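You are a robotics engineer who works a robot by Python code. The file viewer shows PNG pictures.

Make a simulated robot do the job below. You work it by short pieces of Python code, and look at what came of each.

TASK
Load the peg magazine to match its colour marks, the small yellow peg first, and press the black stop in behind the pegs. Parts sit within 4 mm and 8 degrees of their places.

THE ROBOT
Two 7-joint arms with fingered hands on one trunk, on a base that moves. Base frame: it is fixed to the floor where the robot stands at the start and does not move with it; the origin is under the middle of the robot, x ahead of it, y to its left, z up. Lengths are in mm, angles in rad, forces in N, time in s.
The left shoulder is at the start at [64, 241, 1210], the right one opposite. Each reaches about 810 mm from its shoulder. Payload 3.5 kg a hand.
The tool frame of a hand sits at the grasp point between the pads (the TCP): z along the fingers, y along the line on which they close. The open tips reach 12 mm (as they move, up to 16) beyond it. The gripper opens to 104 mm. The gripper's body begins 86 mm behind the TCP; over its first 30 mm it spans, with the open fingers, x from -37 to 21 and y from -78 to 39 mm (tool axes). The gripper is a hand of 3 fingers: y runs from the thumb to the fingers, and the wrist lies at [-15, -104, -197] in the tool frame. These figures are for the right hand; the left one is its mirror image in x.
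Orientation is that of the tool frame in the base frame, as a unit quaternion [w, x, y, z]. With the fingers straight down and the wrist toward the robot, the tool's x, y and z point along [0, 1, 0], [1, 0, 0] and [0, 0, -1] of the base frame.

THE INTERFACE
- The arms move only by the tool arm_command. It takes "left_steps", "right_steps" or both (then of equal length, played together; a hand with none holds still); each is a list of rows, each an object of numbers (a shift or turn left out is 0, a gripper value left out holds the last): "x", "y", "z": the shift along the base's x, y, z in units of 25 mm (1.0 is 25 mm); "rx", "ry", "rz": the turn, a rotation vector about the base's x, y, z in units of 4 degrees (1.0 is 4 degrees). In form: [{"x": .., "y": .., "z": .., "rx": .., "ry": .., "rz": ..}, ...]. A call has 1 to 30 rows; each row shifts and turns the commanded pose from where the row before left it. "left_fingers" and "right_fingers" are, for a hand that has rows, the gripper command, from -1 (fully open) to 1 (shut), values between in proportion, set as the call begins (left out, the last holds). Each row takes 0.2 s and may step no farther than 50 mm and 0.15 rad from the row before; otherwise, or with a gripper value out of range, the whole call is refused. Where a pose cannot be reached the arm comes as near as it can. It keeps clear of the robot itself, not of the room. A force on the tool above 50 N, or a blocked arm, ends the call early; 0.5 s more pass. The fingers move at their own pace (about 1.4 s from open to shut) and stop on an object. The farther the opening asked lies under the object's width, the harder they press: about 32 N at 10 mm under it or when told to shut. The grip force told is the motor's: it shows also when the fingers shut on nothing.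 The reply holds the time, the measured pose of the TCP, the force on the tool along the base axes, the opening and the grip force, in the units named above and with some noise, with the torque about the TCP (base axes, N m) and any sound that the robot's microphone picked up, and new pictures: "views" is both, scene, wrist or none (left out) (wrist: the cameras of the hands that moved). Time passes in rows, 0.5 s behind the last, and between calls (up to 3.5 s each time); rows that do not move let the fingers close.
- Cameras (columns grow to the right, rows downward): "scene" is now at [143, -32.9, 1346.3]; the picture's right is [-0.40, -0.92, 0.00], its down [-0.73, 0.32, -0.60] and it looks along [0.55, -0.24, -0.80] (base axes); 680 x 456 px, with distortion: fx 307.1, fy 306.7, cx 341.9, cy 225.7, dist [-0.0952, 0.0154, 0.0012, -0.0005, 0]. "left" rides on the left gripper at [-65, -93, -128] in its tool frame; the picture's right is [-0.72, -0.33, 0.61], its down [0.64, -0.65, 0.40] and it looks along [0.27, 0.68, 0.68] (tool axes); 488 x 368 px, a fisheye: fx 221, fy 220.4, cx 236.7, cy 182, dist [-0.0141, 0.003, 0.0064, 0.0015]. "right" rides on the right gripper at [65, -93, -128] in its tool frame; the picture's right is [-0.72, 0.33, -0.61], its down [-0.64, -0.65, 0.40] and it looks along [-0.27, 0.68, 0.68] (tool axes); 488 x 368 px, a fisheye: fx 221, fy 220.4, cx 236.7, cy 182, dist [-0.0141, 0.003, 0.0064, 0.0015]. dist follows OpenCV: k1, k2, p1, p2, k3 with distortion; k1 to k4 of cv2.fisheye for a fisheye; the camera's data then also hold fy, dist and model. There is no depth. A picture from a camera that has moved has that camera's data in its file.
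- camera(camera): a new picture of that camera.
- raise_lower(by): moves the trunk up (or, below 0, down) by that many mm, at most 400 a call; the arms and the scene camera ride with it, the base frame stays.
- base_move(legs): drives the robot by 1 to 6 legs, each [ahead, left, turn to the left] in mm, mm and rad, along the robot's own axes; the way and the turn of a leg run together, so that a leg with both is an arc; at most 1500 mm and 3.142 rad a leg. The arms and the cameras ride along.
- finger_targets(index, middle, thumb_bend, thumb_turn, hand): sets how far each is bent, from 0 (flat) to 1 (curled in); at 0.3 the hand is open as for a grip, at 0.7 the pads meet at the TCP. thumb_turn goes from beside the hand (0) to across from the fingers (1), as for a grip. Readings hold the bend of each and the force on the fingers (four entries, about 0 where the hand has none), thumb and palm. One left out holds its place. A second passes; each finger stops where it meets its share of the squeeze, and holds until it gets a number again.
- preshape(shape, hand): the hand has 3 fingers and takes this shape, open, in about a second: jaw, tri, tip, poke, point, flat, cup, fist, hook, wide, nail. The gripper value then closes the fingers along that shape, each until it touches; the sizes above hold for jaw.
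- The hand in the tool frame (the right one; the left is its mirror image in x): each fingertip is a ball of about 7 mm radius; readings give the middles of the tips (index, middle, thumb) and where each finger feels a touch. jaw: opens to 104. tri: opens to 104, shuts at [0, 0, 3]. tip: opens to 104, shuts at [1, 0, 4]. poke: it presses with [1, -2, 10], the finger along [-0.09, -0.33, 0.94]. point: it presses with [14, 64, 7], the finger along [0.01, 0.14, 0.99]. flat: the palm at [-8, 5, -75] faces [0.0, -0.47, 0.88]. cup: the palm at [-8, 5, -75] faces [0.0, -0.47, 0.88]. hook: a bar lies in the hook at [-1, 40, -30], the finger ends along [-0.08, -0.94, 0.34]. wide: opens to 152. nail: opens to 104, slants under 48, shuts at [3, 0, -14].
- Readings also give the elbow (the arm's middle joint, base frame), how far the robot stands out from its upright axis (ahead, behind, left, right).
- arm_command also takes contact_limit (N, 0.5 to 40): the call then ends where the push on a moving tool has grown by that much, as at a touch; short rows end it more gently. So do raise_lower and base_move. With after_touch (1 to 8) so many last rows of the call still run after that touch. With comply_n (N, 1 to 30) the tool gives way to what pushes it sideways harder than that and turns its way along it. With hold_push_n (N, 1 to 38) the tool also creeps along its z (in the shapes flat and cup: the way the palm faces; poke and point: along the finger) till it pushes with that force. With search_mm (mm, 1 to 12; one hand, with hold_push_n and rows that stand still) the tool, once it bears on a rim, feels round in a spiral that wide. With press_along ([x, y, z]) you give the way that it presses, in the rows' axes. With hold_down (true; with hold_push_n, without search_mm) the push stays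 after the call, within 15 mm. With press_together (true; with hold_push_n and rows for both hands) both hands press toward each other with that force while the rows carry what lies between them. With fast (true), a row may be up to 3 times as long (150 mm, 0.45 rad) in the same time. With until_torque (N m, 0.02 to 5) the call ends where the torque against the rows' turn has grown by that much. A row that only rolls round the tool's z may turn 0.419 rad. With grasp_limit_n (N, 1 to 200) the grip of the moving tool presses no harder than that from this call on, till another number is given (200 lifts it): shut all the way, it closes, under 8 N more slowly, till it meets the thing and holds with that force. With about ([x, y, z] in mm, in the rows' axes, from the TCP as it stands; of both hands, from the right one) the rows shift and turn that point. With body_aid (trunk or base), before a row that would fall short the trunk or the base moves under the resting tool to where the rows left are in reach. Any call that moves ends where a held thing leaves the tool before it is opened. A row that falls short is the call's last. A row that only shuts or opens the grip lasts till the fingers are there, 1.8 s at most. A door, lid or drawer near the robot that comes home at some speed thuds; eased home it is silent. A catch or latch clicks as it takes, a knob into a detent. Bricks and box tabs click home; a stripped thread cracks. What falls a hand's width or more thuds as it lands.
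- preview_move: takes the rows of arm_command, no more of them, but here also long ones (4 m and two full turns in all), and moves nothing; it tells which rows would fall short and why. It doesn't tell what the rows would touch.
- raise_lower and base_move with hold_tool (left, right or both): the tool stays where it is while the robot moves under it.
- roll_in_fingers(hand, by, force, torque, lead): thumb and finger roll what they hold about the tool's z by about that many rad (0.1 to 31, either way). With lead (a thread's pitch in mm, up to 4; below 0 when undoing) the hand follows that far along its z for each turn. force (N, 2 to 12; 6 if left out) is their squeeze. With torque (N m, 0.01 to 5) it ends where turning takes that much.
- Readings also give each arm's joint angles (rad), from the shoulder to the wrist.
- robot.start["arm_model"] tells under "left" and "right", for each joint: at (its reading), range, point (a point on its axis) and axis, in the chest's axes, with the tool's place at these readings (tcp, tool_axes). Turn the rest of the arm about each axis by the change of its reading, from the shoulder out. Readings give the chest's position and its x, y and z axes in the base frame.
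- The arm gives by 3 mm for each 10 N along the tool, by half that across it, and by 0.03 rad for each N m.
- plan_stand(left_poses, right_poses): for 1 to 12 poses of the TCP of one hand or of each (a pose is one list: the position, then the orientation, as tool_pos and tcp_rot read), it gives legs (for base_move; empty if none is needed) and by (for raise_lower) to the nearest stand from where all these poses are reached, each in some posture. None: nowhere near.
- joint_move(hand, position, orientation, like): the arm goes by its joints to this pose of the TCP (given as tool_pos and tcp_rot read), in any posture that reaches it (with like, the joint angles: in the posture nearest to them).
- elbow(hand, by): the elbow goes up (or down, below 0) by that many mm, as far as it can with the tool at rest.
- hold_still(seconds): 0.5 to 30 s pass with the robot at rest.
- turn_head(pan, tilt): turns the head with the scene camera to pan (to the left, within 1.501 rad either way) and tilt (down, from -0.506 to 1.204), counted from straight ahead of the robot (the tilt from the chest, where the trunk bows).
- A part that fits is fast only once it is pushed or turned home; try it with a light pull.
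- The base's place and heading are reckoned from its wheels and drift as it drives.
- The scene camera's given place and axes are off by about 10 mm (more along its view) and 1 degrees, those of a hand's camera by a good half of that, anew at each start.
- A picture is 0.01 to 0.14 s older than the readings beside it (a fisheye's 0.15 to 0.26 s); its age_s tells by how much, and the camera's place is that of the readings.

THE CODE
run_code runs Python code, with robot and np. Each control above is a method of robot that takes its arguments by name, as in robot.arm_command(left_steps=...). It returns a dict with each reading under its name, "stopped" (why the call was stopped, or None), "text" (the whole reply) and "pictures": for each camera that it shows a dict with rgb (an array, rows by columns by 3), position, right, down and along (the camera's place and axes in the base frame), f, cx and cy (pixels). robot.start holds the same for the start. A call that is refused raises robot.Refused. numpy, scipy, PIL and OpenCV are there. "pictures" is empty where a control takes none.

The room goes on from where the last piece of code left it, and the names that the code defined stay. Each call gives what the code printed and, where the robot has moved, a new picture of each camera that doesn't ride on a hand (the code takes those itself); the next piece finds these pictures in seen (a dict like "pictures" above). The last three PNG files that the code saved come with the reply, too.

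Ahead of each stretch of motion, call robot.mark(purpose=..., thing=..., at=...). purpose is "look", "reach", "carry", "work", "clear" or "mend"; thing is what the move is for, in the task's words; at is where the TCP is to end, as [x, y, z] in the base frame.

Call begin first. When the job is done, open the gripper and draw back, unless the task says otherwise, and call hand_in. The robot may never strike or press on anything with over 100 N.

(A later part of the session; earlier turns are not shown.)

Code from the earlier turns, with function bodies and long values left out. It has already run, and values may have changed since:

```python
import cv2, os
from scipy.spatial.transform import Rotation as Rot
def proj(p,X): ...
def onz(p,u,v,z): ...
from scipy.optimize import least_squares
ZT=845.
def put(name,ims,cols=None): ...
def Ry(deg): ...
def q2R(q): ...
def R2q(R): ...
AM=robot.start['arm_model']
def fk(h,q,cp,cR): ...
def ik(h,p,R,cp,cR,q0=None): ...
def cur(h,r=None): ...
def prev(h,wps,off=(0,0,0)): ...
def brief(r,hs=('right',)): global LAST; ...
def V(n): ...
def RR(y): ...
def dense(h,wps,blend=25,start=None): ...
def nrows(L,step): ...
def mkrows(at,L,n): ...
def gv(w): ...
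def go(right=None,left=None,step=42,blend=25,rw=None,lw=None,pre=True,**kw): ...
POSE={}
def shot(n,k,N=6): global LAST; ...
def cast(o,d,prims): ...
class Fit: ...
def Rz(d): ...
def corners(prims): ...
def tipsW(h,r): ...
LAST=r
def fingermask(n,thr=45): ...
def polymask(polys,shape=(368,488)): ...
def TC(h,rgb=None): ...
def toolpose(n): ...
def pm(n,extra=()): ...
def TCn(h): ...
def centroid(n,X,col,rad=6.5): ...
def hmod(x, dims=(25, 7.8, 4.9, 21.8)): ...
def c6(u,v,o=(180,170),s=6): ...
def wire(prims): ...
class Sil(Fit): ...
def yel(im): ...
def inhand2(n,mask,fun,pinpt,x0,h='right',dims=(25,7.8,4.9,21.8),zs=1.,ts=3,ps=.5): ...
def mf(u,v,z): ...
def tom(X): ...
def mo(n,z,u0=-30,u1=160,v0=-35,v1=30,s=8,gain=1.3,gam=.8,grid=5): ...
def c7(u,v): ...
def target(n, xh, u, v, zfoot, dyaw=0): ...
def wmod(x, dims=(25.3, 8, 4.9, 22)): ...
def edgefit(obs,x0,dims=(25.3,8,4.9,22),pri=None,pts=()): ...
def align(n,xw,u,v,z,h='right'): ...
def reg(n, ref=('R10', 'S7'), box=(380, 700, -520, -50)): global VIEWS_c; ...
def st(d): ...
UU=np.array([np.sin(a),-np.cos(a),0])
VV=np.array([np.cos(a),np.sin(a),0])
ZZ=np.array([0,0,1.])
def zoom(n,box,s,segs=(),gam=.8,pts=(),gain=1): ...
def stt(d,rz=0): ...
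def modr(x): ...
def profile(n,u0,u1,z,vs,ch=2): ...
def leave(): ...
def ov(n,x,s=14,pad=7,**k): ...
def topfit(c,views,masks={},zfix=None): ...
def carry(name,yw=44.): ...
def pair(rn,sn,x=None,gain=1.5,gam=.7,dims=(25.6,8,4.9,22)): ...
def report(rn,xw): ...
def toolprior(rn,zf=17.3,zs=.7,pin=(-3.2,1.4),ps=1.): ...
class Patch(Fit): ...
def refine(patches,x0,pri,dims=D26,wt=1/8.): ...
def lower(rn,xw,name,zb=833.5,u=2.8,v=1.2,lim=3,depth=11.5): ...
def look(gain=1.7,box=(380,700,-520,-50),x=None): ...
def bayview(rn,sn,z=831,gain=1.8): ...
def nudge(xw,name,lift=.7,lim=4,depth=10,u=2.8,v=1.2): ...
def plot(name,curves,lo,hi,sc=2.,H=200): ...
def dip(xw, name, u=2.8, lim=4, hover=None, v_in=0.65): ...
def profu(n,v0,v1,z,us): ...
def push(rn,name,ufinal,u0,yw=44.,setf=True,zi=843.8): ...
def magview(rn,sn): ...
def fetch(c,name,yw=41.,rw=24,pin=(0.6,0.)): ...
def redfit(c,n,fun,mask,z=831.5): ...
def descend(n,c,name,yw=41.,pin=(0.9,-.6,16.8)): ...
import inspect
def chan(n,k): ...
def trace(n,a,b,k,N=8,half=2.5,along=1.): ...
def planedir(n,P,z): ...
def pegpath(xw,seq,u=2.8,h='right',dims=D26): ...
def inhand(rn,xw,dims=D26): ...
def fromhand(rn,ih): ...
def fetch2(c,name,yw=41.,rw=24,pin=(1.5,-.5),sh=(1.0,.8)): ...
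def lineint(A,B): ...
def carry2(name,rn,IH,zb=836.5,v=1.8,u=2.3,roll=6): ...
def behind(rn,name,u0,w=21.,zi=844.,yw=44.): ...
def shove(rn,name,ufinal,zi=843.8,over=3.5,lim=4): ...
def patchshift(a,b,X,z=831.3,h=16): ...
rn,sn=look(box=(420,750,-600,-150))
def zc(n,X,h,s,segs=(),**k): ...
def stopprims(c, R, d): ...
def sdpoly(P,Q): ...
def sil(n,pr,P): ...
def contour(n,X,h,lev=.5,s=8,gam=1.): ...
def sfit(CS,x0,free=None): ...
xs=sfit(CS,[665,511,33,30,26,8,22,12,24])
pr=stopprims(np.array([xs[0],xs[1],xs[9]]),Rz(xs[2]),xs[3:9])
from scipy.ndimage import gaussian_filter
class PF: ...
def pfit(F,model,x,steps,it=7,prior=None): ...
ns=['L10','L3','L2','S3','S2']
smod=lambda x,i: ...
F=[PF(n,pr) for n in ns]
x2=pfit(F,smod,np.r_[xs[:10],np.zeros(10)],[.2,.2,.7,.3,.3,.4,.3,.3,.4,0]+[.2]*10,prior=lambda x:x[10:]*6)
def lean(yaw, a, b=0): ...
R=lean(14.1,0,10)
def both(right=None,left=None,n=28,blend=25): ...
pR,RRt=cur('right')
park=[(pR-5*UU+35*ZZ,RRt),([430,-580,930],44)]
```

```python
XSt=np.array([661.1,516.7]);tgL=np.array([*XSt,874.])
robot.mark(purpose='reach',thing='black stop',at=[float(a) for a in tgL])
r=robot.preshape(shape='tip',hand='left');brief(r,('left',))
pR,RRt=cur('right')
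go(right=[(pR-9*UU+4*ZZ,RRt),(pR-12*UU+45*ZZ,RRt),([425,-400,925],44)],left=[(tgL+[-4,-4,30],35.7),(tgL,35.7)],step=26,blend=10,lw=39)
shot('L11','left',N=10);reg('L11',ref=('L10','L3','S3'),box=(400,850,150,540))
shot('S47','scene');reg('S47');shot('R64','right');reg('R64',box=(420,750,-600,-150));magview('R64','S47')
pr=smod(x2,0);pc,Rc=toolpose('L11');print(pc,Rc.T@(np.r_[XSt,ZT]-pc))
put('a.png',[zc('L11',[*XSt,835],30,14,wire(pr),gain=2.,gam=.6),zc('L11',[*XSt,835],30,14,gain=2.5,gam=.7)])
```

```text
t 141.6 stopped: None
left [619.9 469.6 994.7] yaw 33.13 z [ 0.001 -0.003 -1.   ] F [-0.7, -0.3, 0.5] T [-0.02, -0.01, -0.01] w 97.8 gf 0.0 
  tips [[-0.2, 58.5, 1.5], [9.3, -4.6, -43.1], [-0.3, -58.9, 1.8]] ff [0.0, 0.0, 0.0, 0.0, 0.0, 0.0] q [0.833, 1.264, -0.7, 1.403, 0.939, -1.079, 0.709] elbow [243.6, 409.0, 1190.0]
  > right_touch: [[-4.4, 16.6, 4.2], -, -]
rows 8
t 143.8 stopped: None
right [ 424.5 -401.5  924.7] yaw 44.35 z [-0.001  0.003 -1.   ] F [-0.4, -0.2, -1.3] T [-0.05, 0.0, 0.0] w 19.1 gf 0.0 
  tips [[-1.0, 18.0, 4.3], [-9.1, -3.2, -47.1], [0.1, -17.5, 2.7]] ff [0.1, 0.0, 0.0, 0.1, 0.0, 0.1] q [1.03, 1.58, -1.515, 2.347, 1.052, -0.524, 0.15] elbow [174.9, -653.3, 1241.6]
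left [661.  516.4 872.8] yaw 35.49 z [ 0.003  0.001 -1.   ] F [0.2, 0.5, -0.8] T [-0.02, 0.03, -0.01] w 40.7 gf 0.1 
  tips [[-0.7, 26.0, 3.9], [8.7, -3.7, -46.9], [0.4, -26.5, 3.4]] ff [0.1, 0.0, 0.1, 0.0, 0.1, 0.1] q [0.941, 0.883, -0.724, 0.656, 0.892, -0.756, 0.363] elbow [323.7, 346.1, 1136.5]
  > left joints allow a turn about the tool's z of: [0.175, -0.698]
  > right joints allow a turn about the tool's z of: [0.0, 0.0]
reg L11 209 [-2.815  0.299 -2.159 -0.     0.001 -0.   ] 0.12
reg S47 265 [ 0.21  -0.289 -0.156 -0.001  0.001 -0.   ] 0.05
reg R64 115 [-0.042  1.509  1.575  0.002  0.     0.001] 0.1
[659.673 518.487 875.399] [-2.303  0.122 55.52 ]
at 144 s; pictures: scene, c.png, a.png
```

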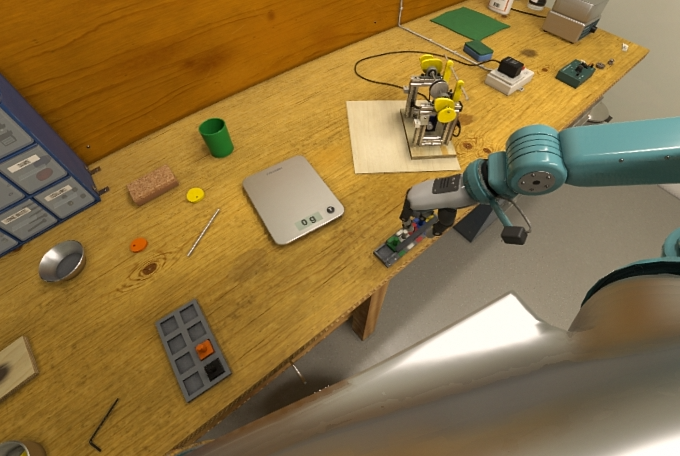

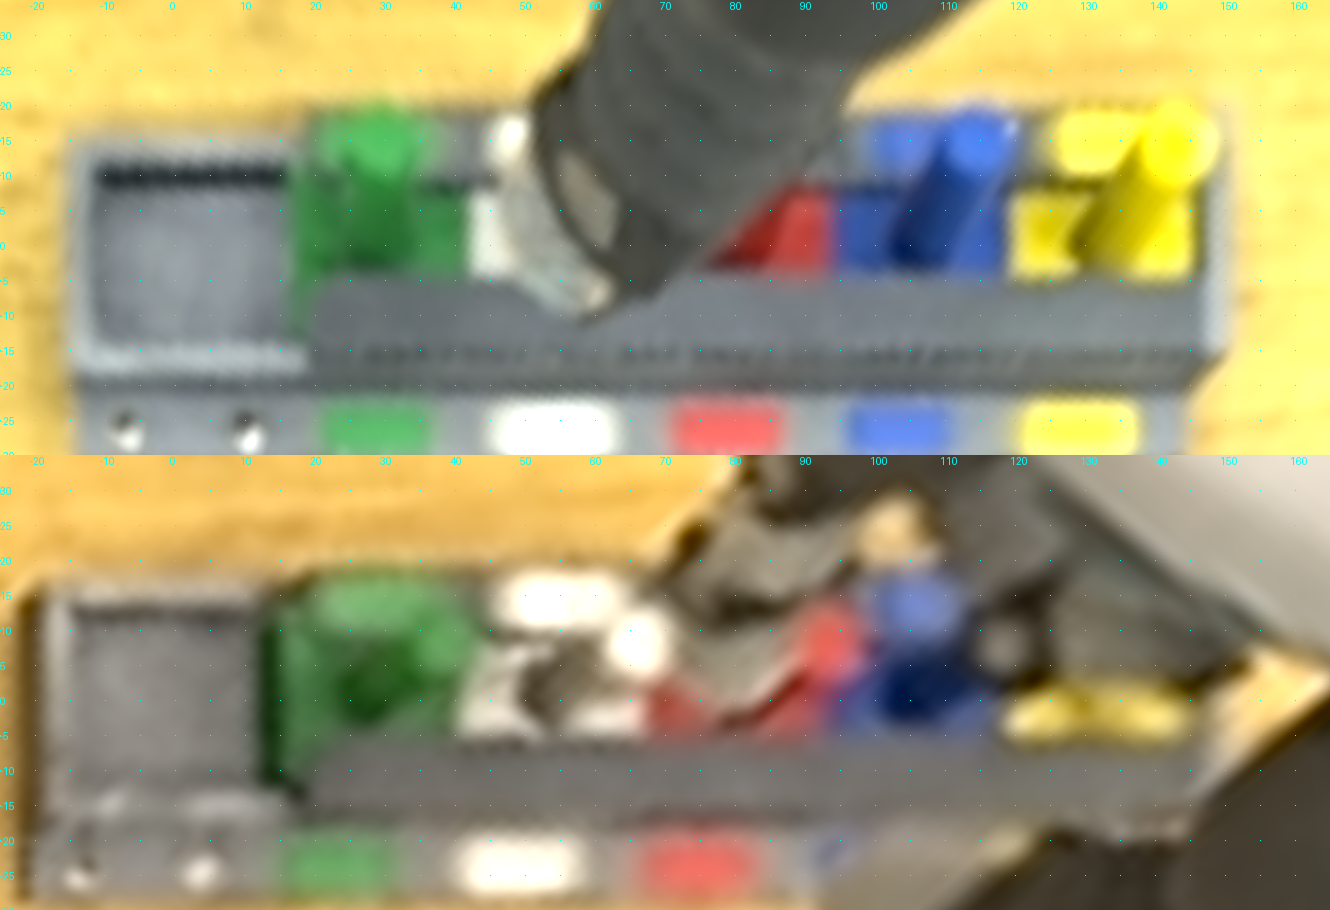

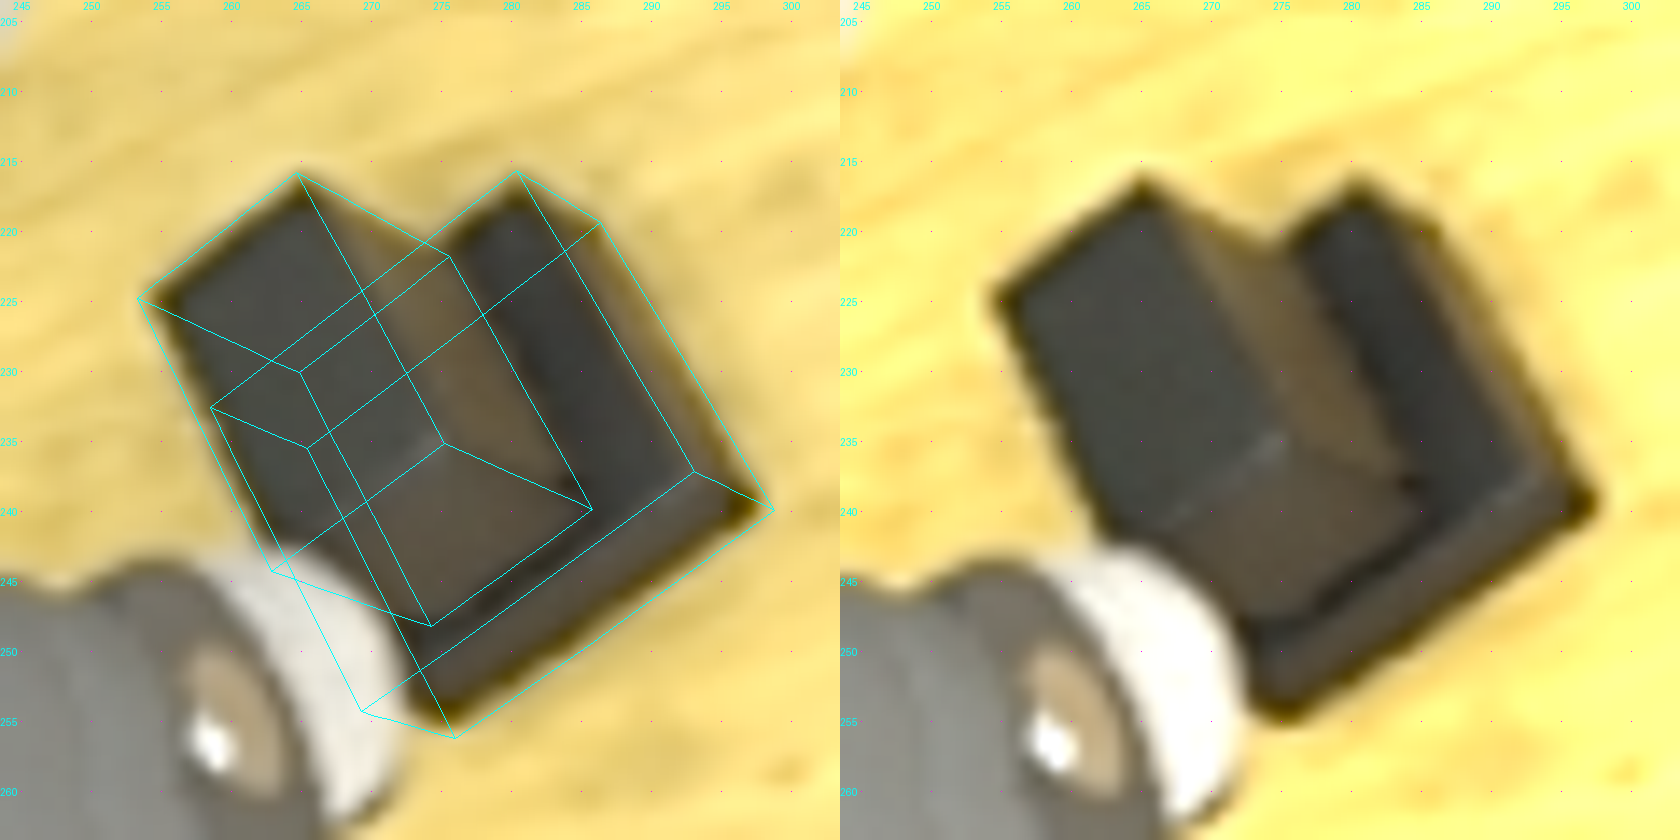

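```python
M11=np.ones((368,488),np.uint8);cv2.fillPoly(M11,[np.array([(240,239),(263,239),(269,241),(274,247),(275,254),(276,270),(240,270)])],0);M11=M11>0
ns=['L11','L10','L3','S3']
F=[PF(n,pr,mask=M11 if n=='L11' else None) for n in ns]
x3=pfit(F,smod,np.r_[x2[:10],np.zeros(8)],[.2,.2,.7,.3,.3,.4,.3,.3,.4,0]+[.2]*8,prior=lambda x:x[10:]*6)
x4=pfit(F[:1],smod,np.r_[x3[:10],np.zeros(2)],[.2,.2,.7,.3,.3,.4,.3,.3,.4,0,0,0])
put('a.png',[f.show() for f in F],2)
PF.g=1.;F1=[PF(n,pr,mask=M11 if n=='L11' else None) for n in ns]
for f in F1:
    B=f.basis(smod(x3,0));f.c=np.r_[.55,np.zeros(5),np.full(B.shape[2]-6,.15)]
x5=pfit(F1,smod,x3,[.2,.2,.7,.3,.3,.4,.3,.3,.4,0]+[.2]*8,prior=lambda x:x[10:]*6);PF.g=2.2
```

```text
L11 rms 2.83 psf [0.65 0.49 1.1 ]
L10 rms 3.13 psf [0.58 0.3  1.51]
L3 rms 2.87 psf [0.61 0.24 1.36]
S3 rms 3.51 psf [0.44 0.28 1.12]
[661.11 516.64  35.39  25.23  26.84  12.83  21.09  13.04  19.54 819.86
   0.17   0.08   0.02   0.07   0.09   0.08  -0.28  -0.23] 
 [0.5  0.5  0.12 0.1  0.08 0.16 0.16 0.07 0.16 0.   0.5  0.5  0.5  0.5
 0.5  0.5  0.5  0.5 ]
L11 rms 2.8 psf [0.61 0.32 1.35]
[661.28 516.75  35.18  25.18  26.83  12.77  20.9   12.77  19.72 819.86
   0.     0.  ] 
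 [0.07 0.1  0.15 0.14 0.21 0.24 0.29 0.09 0.3  0.   0.   0.  ]
L11 rms 2.78 psf [0.8  1.36 0.79]
L10 rms 3.17 psf [0.76 0.82 0.91]
L3 rms 2.9 psf [0.8  0.89 0.82]
S3 rms 3.62 psf [0.57 0.57 0.79]
[661.28 516.73  35.35  24.74  26.32  12.21  20.51  12.64  19.72 819.86
   0.1    0.08   0.02   0.02   0.07   0.09  -0.19  -0.19] 
 [0.5  0.5  0.12 0.09 0.07 0.15 0.16 0.07 0.15 0.   0.5  0.5  0.5  0.5
 0.5  0.5  0.5  0.5 ]
at 144 s; pictures: a.png
```

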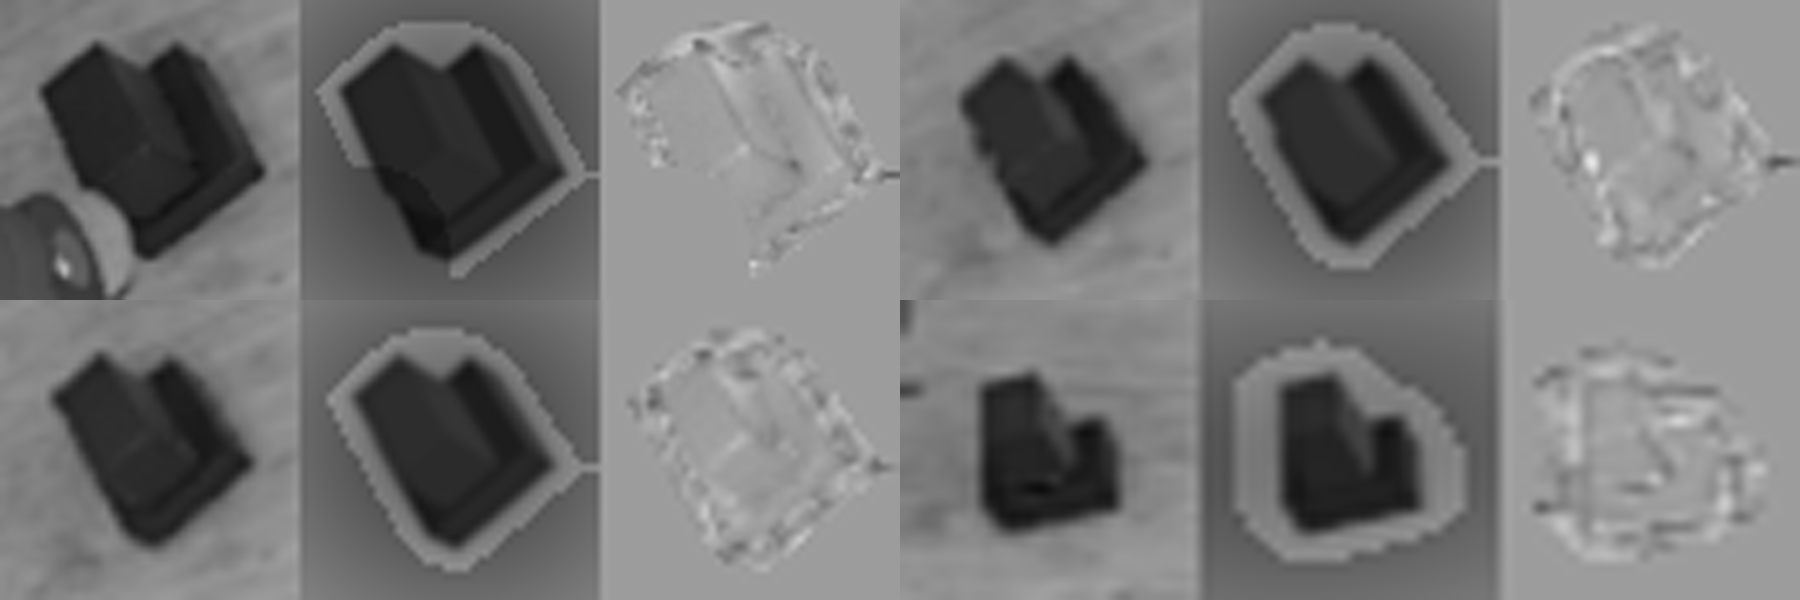

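```python
G=np.r_[XSt,848.]
for y in (-54.7,125.3):
    for a in (0,25):
        R=lean(y,a if y>0 else -a);print('grip B',y,a,R[:,2].round(2),robot.plan_stand(left_poses=[[*G,*R2q(R)],[*(G+[0,0,30]),*R2q(R)]])['text'].replace('\n',' '))
def pv(**k): 
    t=robot.preview_move(**both(n=30,**k))['text'];return t.split('\n')[0][:330]
print('right 14:',pv(right=[([470,-250,900],20),(mf(2.5,1.25,880),14.1),(mf(2.5,1.25,850),14.1),(mf(2.5,-5,850),lean(14.1,0,7))]))
print('left -76:',pv(right=[([440,-620,925],44)],left=[(G,35.3),([640,480,930],30),([520,100,930],-30),(mf(-15,1,885),-75.9),(mf(2.5,1.25,850),-75.9),(mf(2.5,-3,850),lean(-75.9,-7))]))
for y in (-54.7,125.3):
    print('left B',y,pv(left=[(G+[0,0,30],lean(35+(y-35)/2,0)),(G+[0,0,30],lean(y,0)),(G,lean(y,0))]))
# slant of the fingertips
def caps(n,slants,which):
    pc,Rc=toolpose(n);t=np.array(POSE[n]['right_fingertips'][which])+[1,0,0];o=[]
    for s in slants:
        d=np.array([0,np.sin(np.radians(s))*(1 if which==0 else -1),-np.cos(np.radians(s))]);o.append([pc+Rc@t,pc+Rc@(t+d*30)])
    return o
n='R63';s_='S46'
put('a.png',[zoom(n,(190,170,290,270),9,caps(n,(0,20,40),0)+caps(n,(0,20,40),2),gain=1.5),zoom(s_,(370,210,420,260),18,caps(n,(0,20,40),0)+caps(n,(0,20,40),2),gain=1.5)])
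```

```text
grip B -54.7 0 [ 0.  0. -1.] legs: [[-75.0, 300.0, 0.0], [0.0, 0.0, -0.262]] by: -200.0
grip B -54.7 25 [ 0.34  0.24 -0.91] legs: [[75.0, 75.0, 0.0]] by: -100.0
grip B 125.3 0 [ 0.  0. -1.] legs: [[75.0, 75.0, 0.0], [0.0, 0.0, -0.524]] by: -100.0
grip B 125.3 25 [ 0.34  0.24 -0.91] legs: [] by: -300.0
right 14: every row is in reach
left -76: every row is in reach
left B -54.7 left hand would fall short: row 9, 10, 11, 12, 13, 15, 16, 17, 18, 19, 20, 21, 22, 23, 24, 25, 26, 27, 28, 29 (row 9: the arm is stretched; short by 2.0 mm and 0.07 rad; no clear posture reaches the last pose from here; it does with the base 71.0 mm ahead and 71.0 to the left and the trunk moved by -150.0; with body_aid the robo
left B 125.3 left hand would fall short: row 15, 27, 28, 29 (row 15: the arm is stretched; short by 3.0 mm and 0.07 rad; the last pose is in reach with the trunk moved by -200.0 mm; with body_aid the robot looks for a place from which the rows are in reach)
at 144 s; pictures: scene, a.png
```

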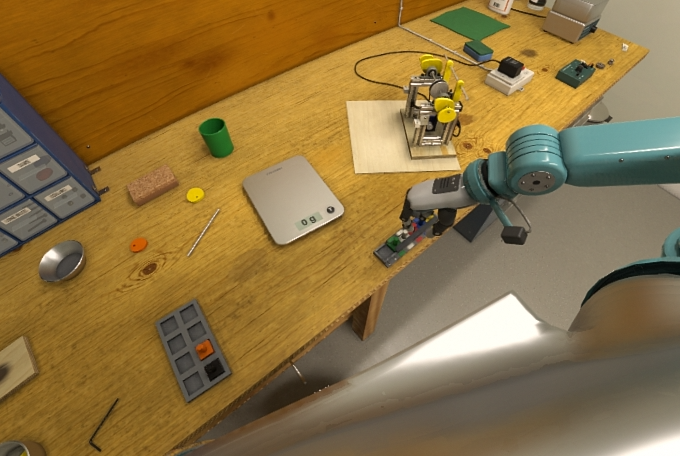

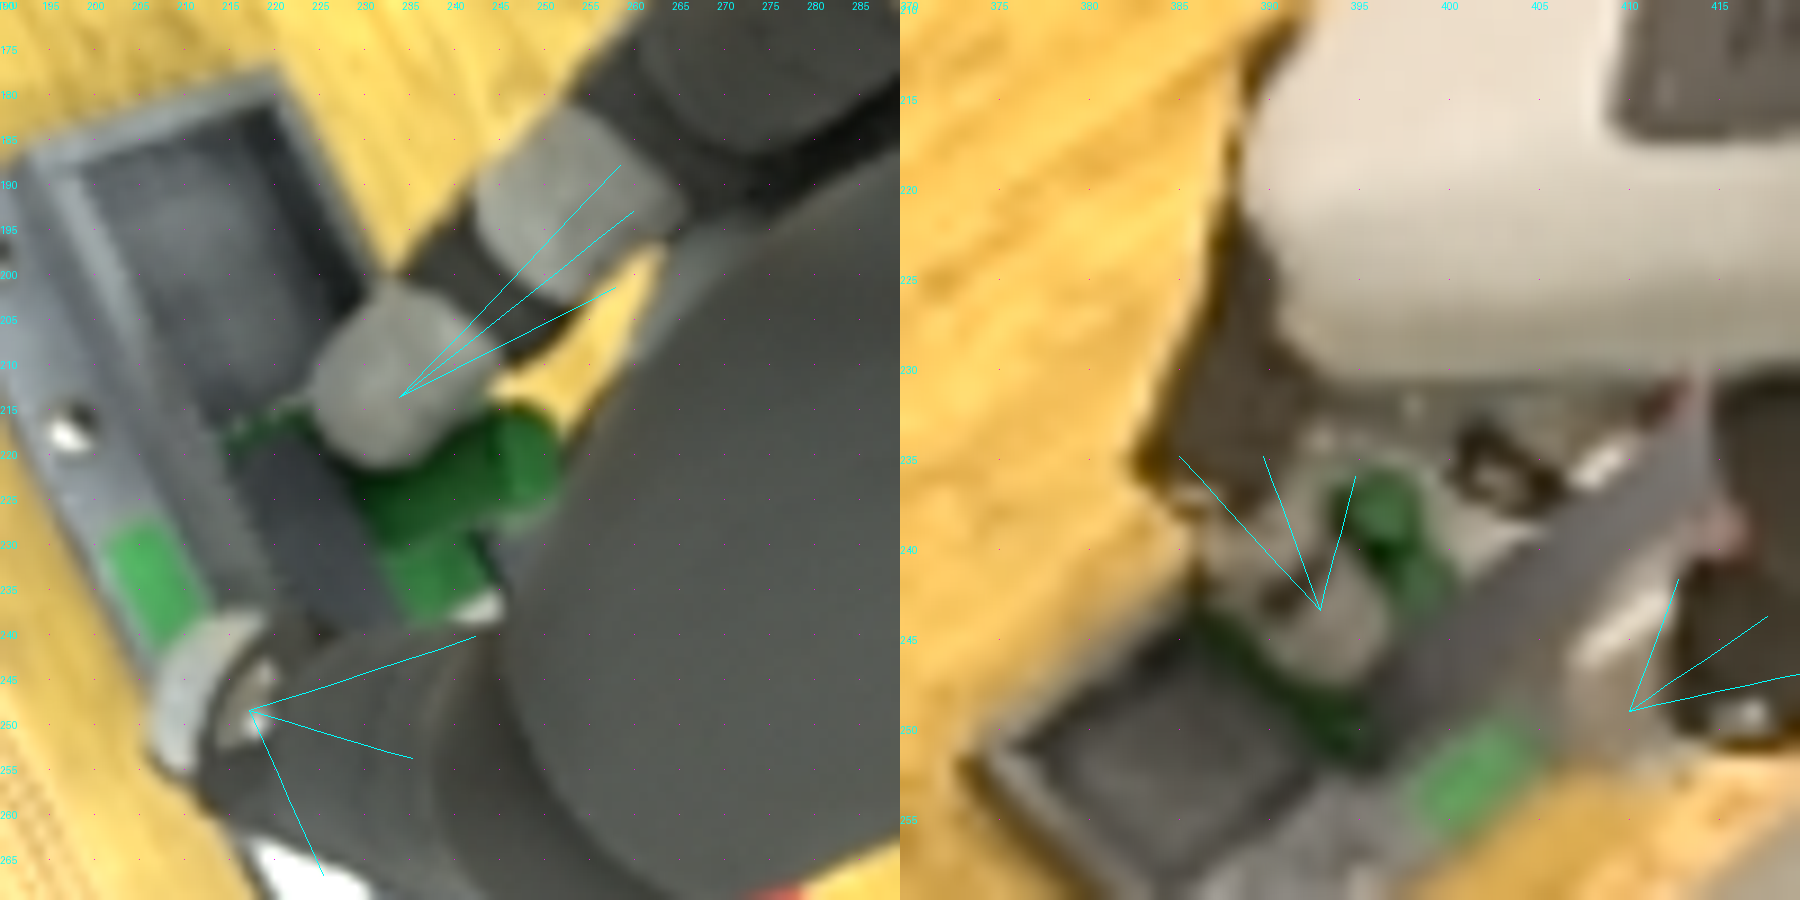

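```python
def tipcirc(n,h):
    pc,Rc=toolpose(n);o=[];cam=V(n)['position']
    for k in (0,2):
        c=pc+Rc@np.array(POSE[n][h+'_fingertips'][k]);d=(c-cam)/np.linalg.norm(c-cam);a=np.cross(d,[0,0,1]);a/=np.linalg.norm(a);b=np.cross(d,a)
        o.append([c+7*(a*np.cos(t)+b*np.sin(t)) for t in np.linspace(0,6.3,24)])
    return o
put('a.png',[zoom('L11',(205,180,305,280),9,tipcirc('L11','left'),gain=1.4),zoom('R58',(180,180,280,280),9,tipcirc('R58','right'),gain=1.4)])
SP=np.array([455.,-125.])
for yl in (-62,-54):
    print(yl,pv(left=[(G,35.3),(G+[-10,-15,50],33),([560,250,915],0),([*(SP+[10,30]),885],yl),([*SP,847],yl),([*(SP+[0,20]),900],yl),([470,200,940],-20)]))
    print(pv(right=[([*(SP+[0,-20]),900],yl+90),([*SP,847],yl+90),([*SP,890],yl+90),(mf(-14,1.25,885),14.1),(mf(2.5,1.25,860),lean(14.1,0,6)),(mf(2.5,1.25,845),14.1)]))
print(proj(V('S47'),np.r_[SP,ZT]))
```

```text
-62 every row is in reach
every row is in reach
-54 every row is in reach
every row is in reach
[[279.431 299.1  ]]
at 144 s; pictures: scene, a.png
```

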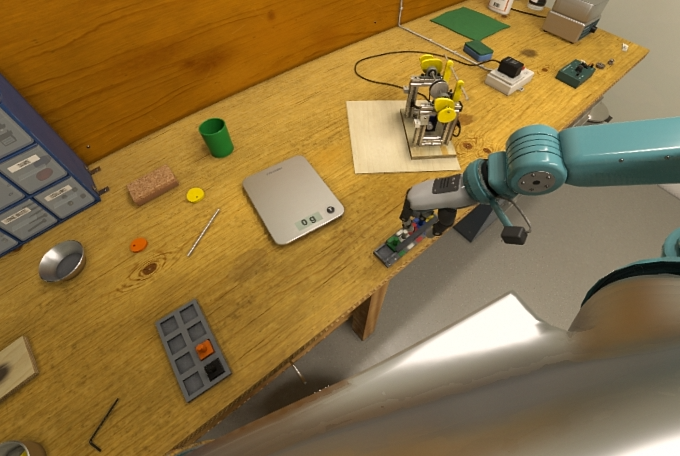

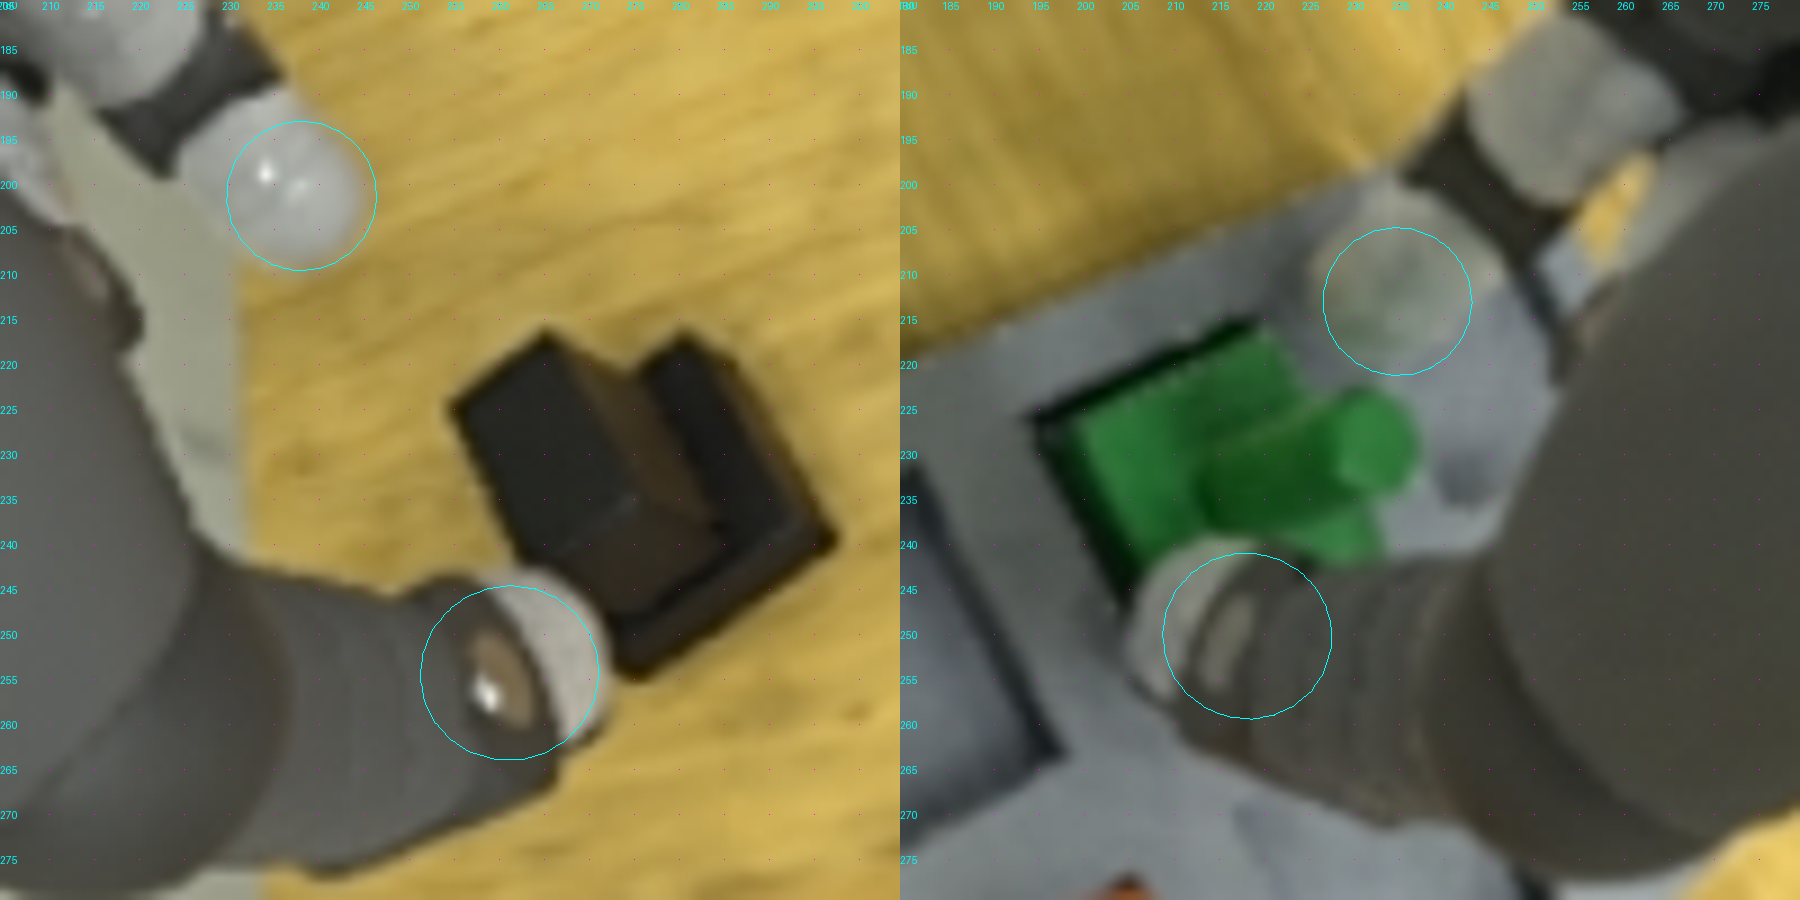

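```python
pc,Rc=toolpose('L11');p,R=cur('left');XSt=np.array([661.25,516.7])
tg=p+(np.r_[XSt,ZT]-Rc@np.array([.3,-.8,27.6])-pc);print(tg)
robot.mark(purpose='reach',thing='black stop',at=[float(a) for a in tg])
go(left=[(tg,35.3)],step=10)
shot('L12','left',N=10);reg('L12',ref=('L11','L10','S3'),box=(400,850,150,540))
pc,Rc=toolpose('L12');print(pc,Rc.T@(np.r_[XSt,ZT]-pc))
SD=np.array([25.,26.6,12.4,20.7,12.7,19.7]);pr=stopprims(np.r_[XSt,ZT],Rz(35.3),SD)
put('a.png',[zc('L12',[*XSt,838],35,12,wire(pr)+tipcirc('L12','left'),gain=2.,gam=.6),zc('L12',[*XSt,838],35,12,gain=2.5,gam=.7)])
```

```text
[663.408 514.827 844.879]
rows 5
t 145.3 stopped: None
left [662.5 516.2 845.5] yaw 35.49 z [ 0.001  0.002 -1.   ] F [-0.1, 0.0, -0.6] T [-0.01, 0.02, -0.02] w 40.7 gf 0.1 
  tips [[-0.7, 26.0, 3.9], [8.7, -3.7, -46.9], [0.4, -26.5, 3.4]] ff [0.1, 0.1, 0.1, 0.0, 0.1, 0.1] q [0.976, 0.791, -0.714, 0.461, 0.918, -0.663, 0.248] elbow [340.8, 326.8, 1130.7]
  > left joints allow a turn about the tool's z of: [0.0, -0.524]
reg L12 198 [-1.948  0.655  2.143 -0.002 -0.003 -0.001] 0.11
[661.686 518.218 846.081] [-1.036 -1.288 26.199]
at 145 s; pictures: scene, a.png
```

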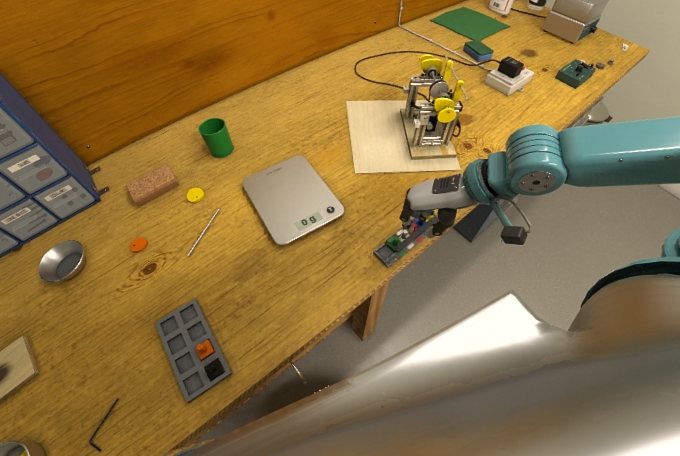

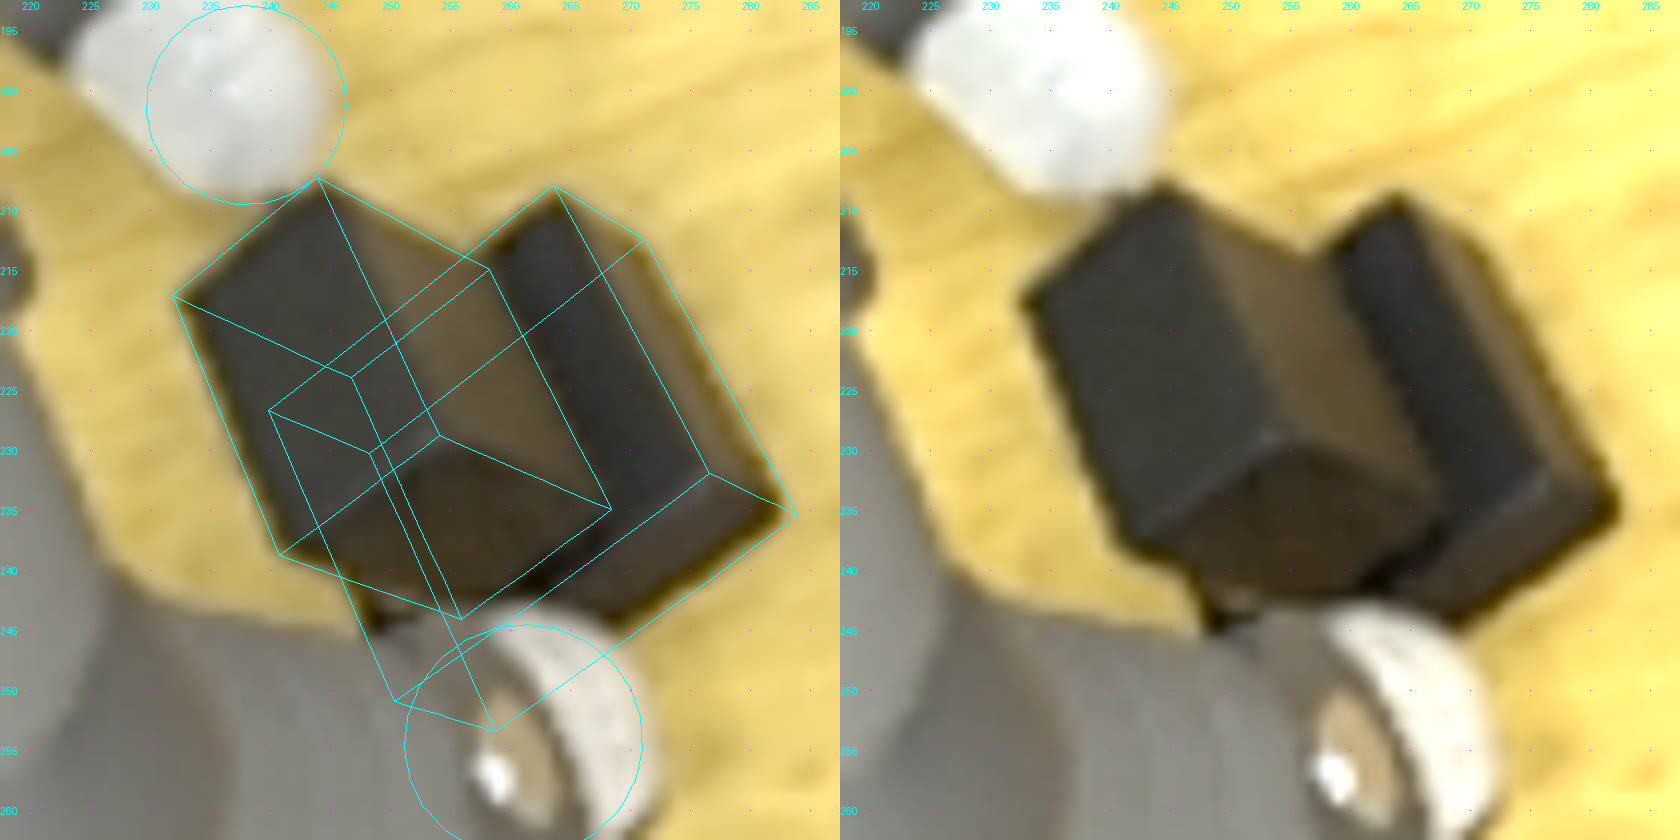

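```python
robot.mark(purpose='reach',thing='black stop',at=[float(a) for a in cur('left')[0]])
r=robot.arm_command(left_steps=[st([0,0,0])],left_fingers=1,grasp_limit_n=12);brief(r,('left',))
shot('L13','left',N=6);reg('L13',ref=('L12','L11','S3'),box=(400,850,150,540))
pc,Rc=toolpose('L13');print(pc,Rc.T@(np.r_[XSt,ZT]-pc))
put('a.png',[zc('L13',[*XSt,838],35,12,wire(pr)+tipcirc('L13','left'),gain=2.,gam=.6)])
M=np.ones((368,488),np.uint8);cv2.fillPoly(M,[np.array([(215,240),(262,240),(274,244),(280,270),(215,270)]),np.array([(215,180),(248,180),(247,206),(240,212),(215,212)])],0)
x6=pfit([PF('L12',pr,mask=M>0)],smod,np.r_[x3[:10],np.zeros(2)],[.2,.2,.7,.3,.3,.4,.3,.3,.4,0,0,0])
```

```text
t 147.3 stopped: None
left [662.5 516.2 845.4] yaw 35.59 z [ 0.001  0.002 -1.   ] F [-0.4, -0.2, 0.9] T [0.0, -0.01, 0.0] w 20.9 gf 12.2 
  tips [[-0.7, 16.2, 2.7], [8.4, -2.9, -52.9], [-0.3, -16.5, 2.2]] ff [9.5, 0.0, 0.0, 0.1, 9.4, 0.0] q [0.976, 0.791, -0.714, 0.461, 0.918, -0.663, 0.25] elbow [340.8, 326.8, 1130.7]
  > left_mean force: [0.06, -0.32, 0.04]
  > left_touch: [[-0.4, 10.9, 3.2], -, [0.2, -10.3, 2.1]]
  > right_mean force: [-0.16, 0.07, 0.01]
  > left joints allow a turn about the tool's z of: [0.0, -0.524]
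reg L13 201 [-1.383  1.028  2.616 -0.001 -0.003 -0.   ] 0.08
[661.697 518.218 845.229] [-1.04  -1.306 25.346]
L12 rms 2.62 psf [0.58 0.11 1.18]
[661.27 516.89  35.01  25.23  26.88  12.55  21.22  12.93  19.58 819.86
   0.     0.  ] 
 [0.04 0.08 0.16 0.13 0.13 0.19 0.16 0.07 0.17 0.   0.   0.  ]
at 147 s; pictures: scene, a.png
```

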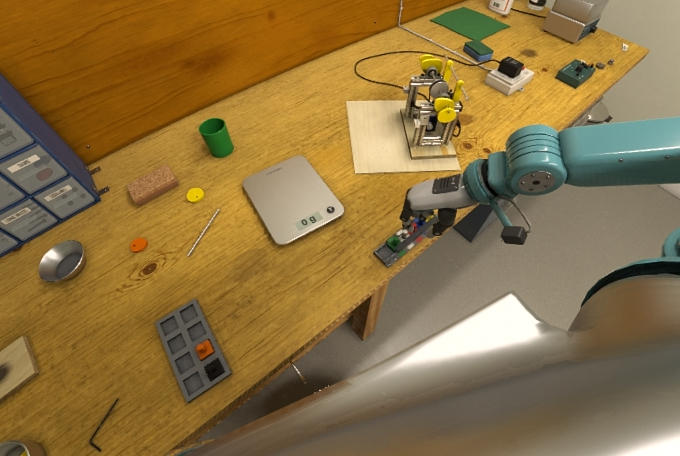

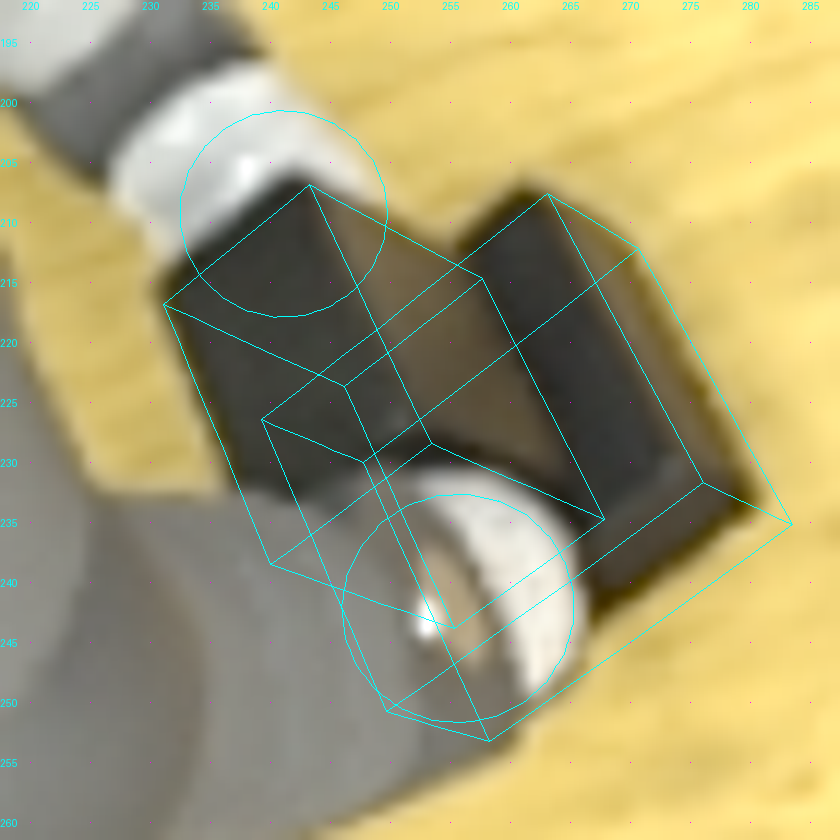

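```python
p,R=cur('left');yl=-58.
robot.mark(purpose='carry',thing='black stop',at=[455.,-125.,845.5])
go(left=[(p+[-6,-8,45],34),([555,250,910],-5),([*(SP+[10,35]),895],yl),([*SP,853],yl)],step=44,blend=24)
r=robot.arm_command(left_steps=[st([0,0,-2.5])]*2+[st([0,0,-1.5])]*3,contact_limit=2.5);brief(r,('left',))
```

```text
rows 19
t 151.6 stopped: None
left [ 454.6 -125.4  852.8] yaw -58.09 z [-0.006  0.007 -1.   ] F [0.3, -0.5, 0.4] T [-0.01, 0.04, -0.02] w 20.8 gf 12.0 
  tips [[-0.7, 16.2, 2.7], [8.6, -2.0, -58.9], [-0.3, -16.5, 2.2]] ff [9.1, 0.1, 0.0, 0.0, 9.2, 0.1] q [0.681, 0.452, -1.22, 1.986, 0.534, -1.126, 0.307] elbow [320.8, 230.8, 1026.7]
  > left_touch: [[0.5, 11.9, 2.8], -, [-0.2, -10.0, 2.1]]
  > left joints allow a turn about the tool's z of: [3.491, -1.571]
t 153.0 stopped: None
left [ 454.6 -125.7  844.4] yaw -58.09 z [-0.005  0.005 -1.   ] F [-0.1, 0.8, 1.9] T [0.05, 0.0, -0.03] w 20.7 gf 11.9 
  tips [[-0.7, 16.2, 2.7], [8.6, -2.0, -58.9], [-0.3, -16.5, 2.2]] ff [9.1, 0.0, 0.0, 0.0, 9.8, 0.0] q [0.668, 0.449, -1.225, 1.962, 0.524, -1.1, 0.298] elbow [318.0, 229.8, 1025.1]
  > left_touch: [[0.5, 12.0, 3.1], -, [-0.5, -9.7, 1.8]]
  > left joints allow a turn about the tool's z of: [3.491, -1.571]
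at 153 s; pictures: scene
```

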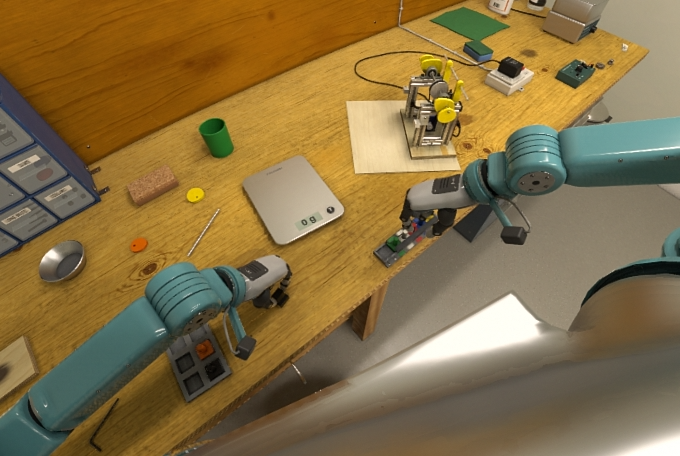

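```python
BX=(380,700,-330,60)
shot('L14','left',N=6);reg('L14',ref=('R44','S47'),box=BX);shot('S48','scene');reg('S48');shot('R65','right');reg('R65',ref=('R44','S47'),box=BX)
pc,Rc=toolpose('L14');c=pc+Rc@[0.4,0.2,25.6];print(pc,c)
SD=np.array([25.2,26.85,12.65,21.15,13.,19.6]);pr=stopprims(np.r_[c[:2],ZT],Rz(-58.3),SD)
put('a.png',[zc('L14',[*c[:2],838],35,8,wire(pr),gain=2.,gam=.6),zc('S48',[*c[:2],838],14,20,wire(pr),gain=2.,gam=.6),zc('R65',[*c[:2],838],14,20,wire(pr),gain=2.,gam=.6)])
```

```text
reg L14 146 [ 0.227  0.735 -0.069 -0.005  0.002  0.   ] 0.17
reg S48 176 [ 0.036 -0.346 -0.399 -0.001  0.001 -0.   ] 0.06
reg R65 169 [ 0.175  1.316 -0.263  0.002  0.001  0.001] 0.1
[ 454.958 -124.604  844.602] [ 455.199 -124.331  819.   ]
at 153 s; pictures: a.png
```

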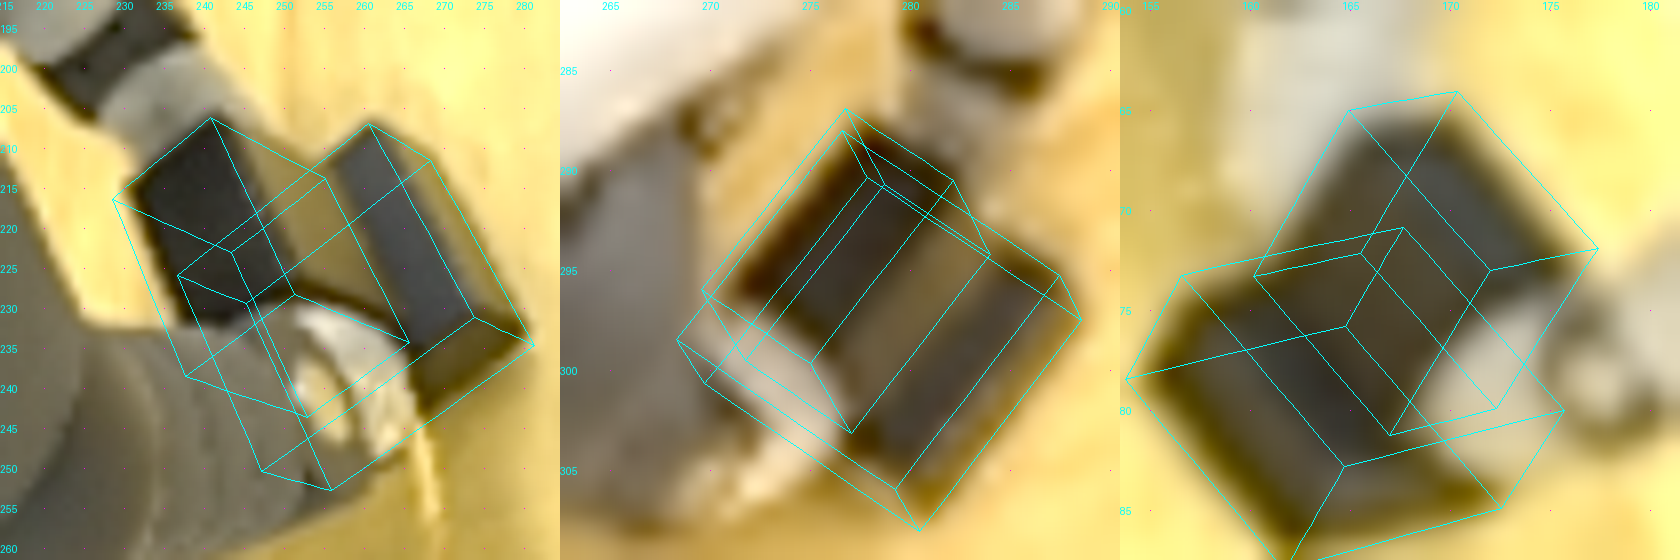

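```python
XS2=np.array([455.1,-124.6]);p,R=cur('left');pR,RRt=cur('right');tgR=np.r_[XS2,874.]-Ry(31.7)@[1.6,-1,0]-[1,-.5,0]
atl,Ll=dense('left',[(p+[0,4,50],R),([450,60,925],-45),([440,250,945],-20)],22);atr,Lr=dense('right',[(tgR+[-4,-25,35],31.7),(tgR,31.7)],20)
Lrows=[st([0,0,0])]*2+mkrows(atl,Ll,nrows(Ll,44));Rrows=mkrows(atr,Lr,nrows(Lr,42));n=max(len(Lrows),len(Rrows)+6)
Rrows=[st([0,0,0])]*(n-len(Rrows))+Rrows;Lrows+=[st([0,0,0])]*(n-len(Lrows));print(n)
t=robot.preview_move(left_steps=Lrows,right_steps=Rrows)['text'];print(t);assert 'fall short' not in t
robot.mark(purpose='reach',thing='black stop',at=[float(a) for a in tgR])
r=robot.arm_command(left_steps=Lrows,right_steps=Rrows,left_fingers=gv(38),right_fingers=gv(29));brief(r,('right','left'))
shot('R66','right',N=10);reg('R66',ref=('R65','S47'),box=BX);shot('S49','scene');reg('S49')
pc,Rc=toolpose('R66');print(pc,Rc.T@(np.r_[XS2,ZT]-pc));pr=stopprims(np.r_[XS2,ZT],Rz(-58.3),SD)
put('a.png',[zc('R66',[*XS2,838],35,12,wire(pr),gain=2.,gam=.6),zc('S49',[*XS2,838],14,30,wire(pr),gain=2.,gam=.6)])
```

```text
16
every row is in reach
left fingertips at the last pose, as now bent (base frame): [[455.0, 245.0, 942.0], [441.0, 259.0, 1004.0], [425.0, 256.0, 943.0]]
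right fingertips at the last pose, as now bent (base frame): [[471.0, -116.0, 870.0], [458.0, -135.0, 921.0], [440.0, -135.0, 871.0]]
t 157.5 stopped: None
right [ 456.8 -125.4  874.8] yaw 31.85 z [-0.    -0.004 -1.   ] F [0.5, 0.0, 0.1] T [0.03, -0.01, 0.04] w 25.7 gf 0.0 
  tips [[0.0, 21.3, 4.2], [-9.1, -3.2, -47.1], [0.1, -21.9, 2.7]] ff [0.1, 0.0, 0.1, 0.0, 0.1, 0.0] q [0.965, 0.489, -1.564, 2.133, 0.307, -1.323, 1.124] elbow [369.5, -471.2, 1074.2]
left [440.4 250.3 944.7] yaw -19.95 z [ 0.008  0.006 -1.   ] F [0.5, 0.5, 0.9] T [0.01, -0.04, -0.02] w 37.6 gf 0.1 
  tips [[-0.2, 25.9, 4.1], [8.9, -3.6, -46.8], [0.3, -26.9, 1.9]] ff [0.1, 0.0, 0.0, 0.1, 0.0, 0.0] q [0.415, 1.803, -0.955, 2.33, 0.721, -0.41, 0.805] elbow [154.5, 424.2, 1305.1]
  > left joints allow a turn about the tool's z of: [0.0, -2.269]
  > right joints allow a turn about the tool's z of: [0.873, -4.014]
reg R66 102 [-1.179 -0.363 -0.136  0.001  0.001 -0.004] 0.14
reg S49 60 [-0.187 -0.381 -0.124 -0.001  0.001 -0.   ] 0.08
[ 457.547 -125.547  875.402] [ 2.34  -1.399 55.52 ]
at 158 s; pictures: scene, a.png
```

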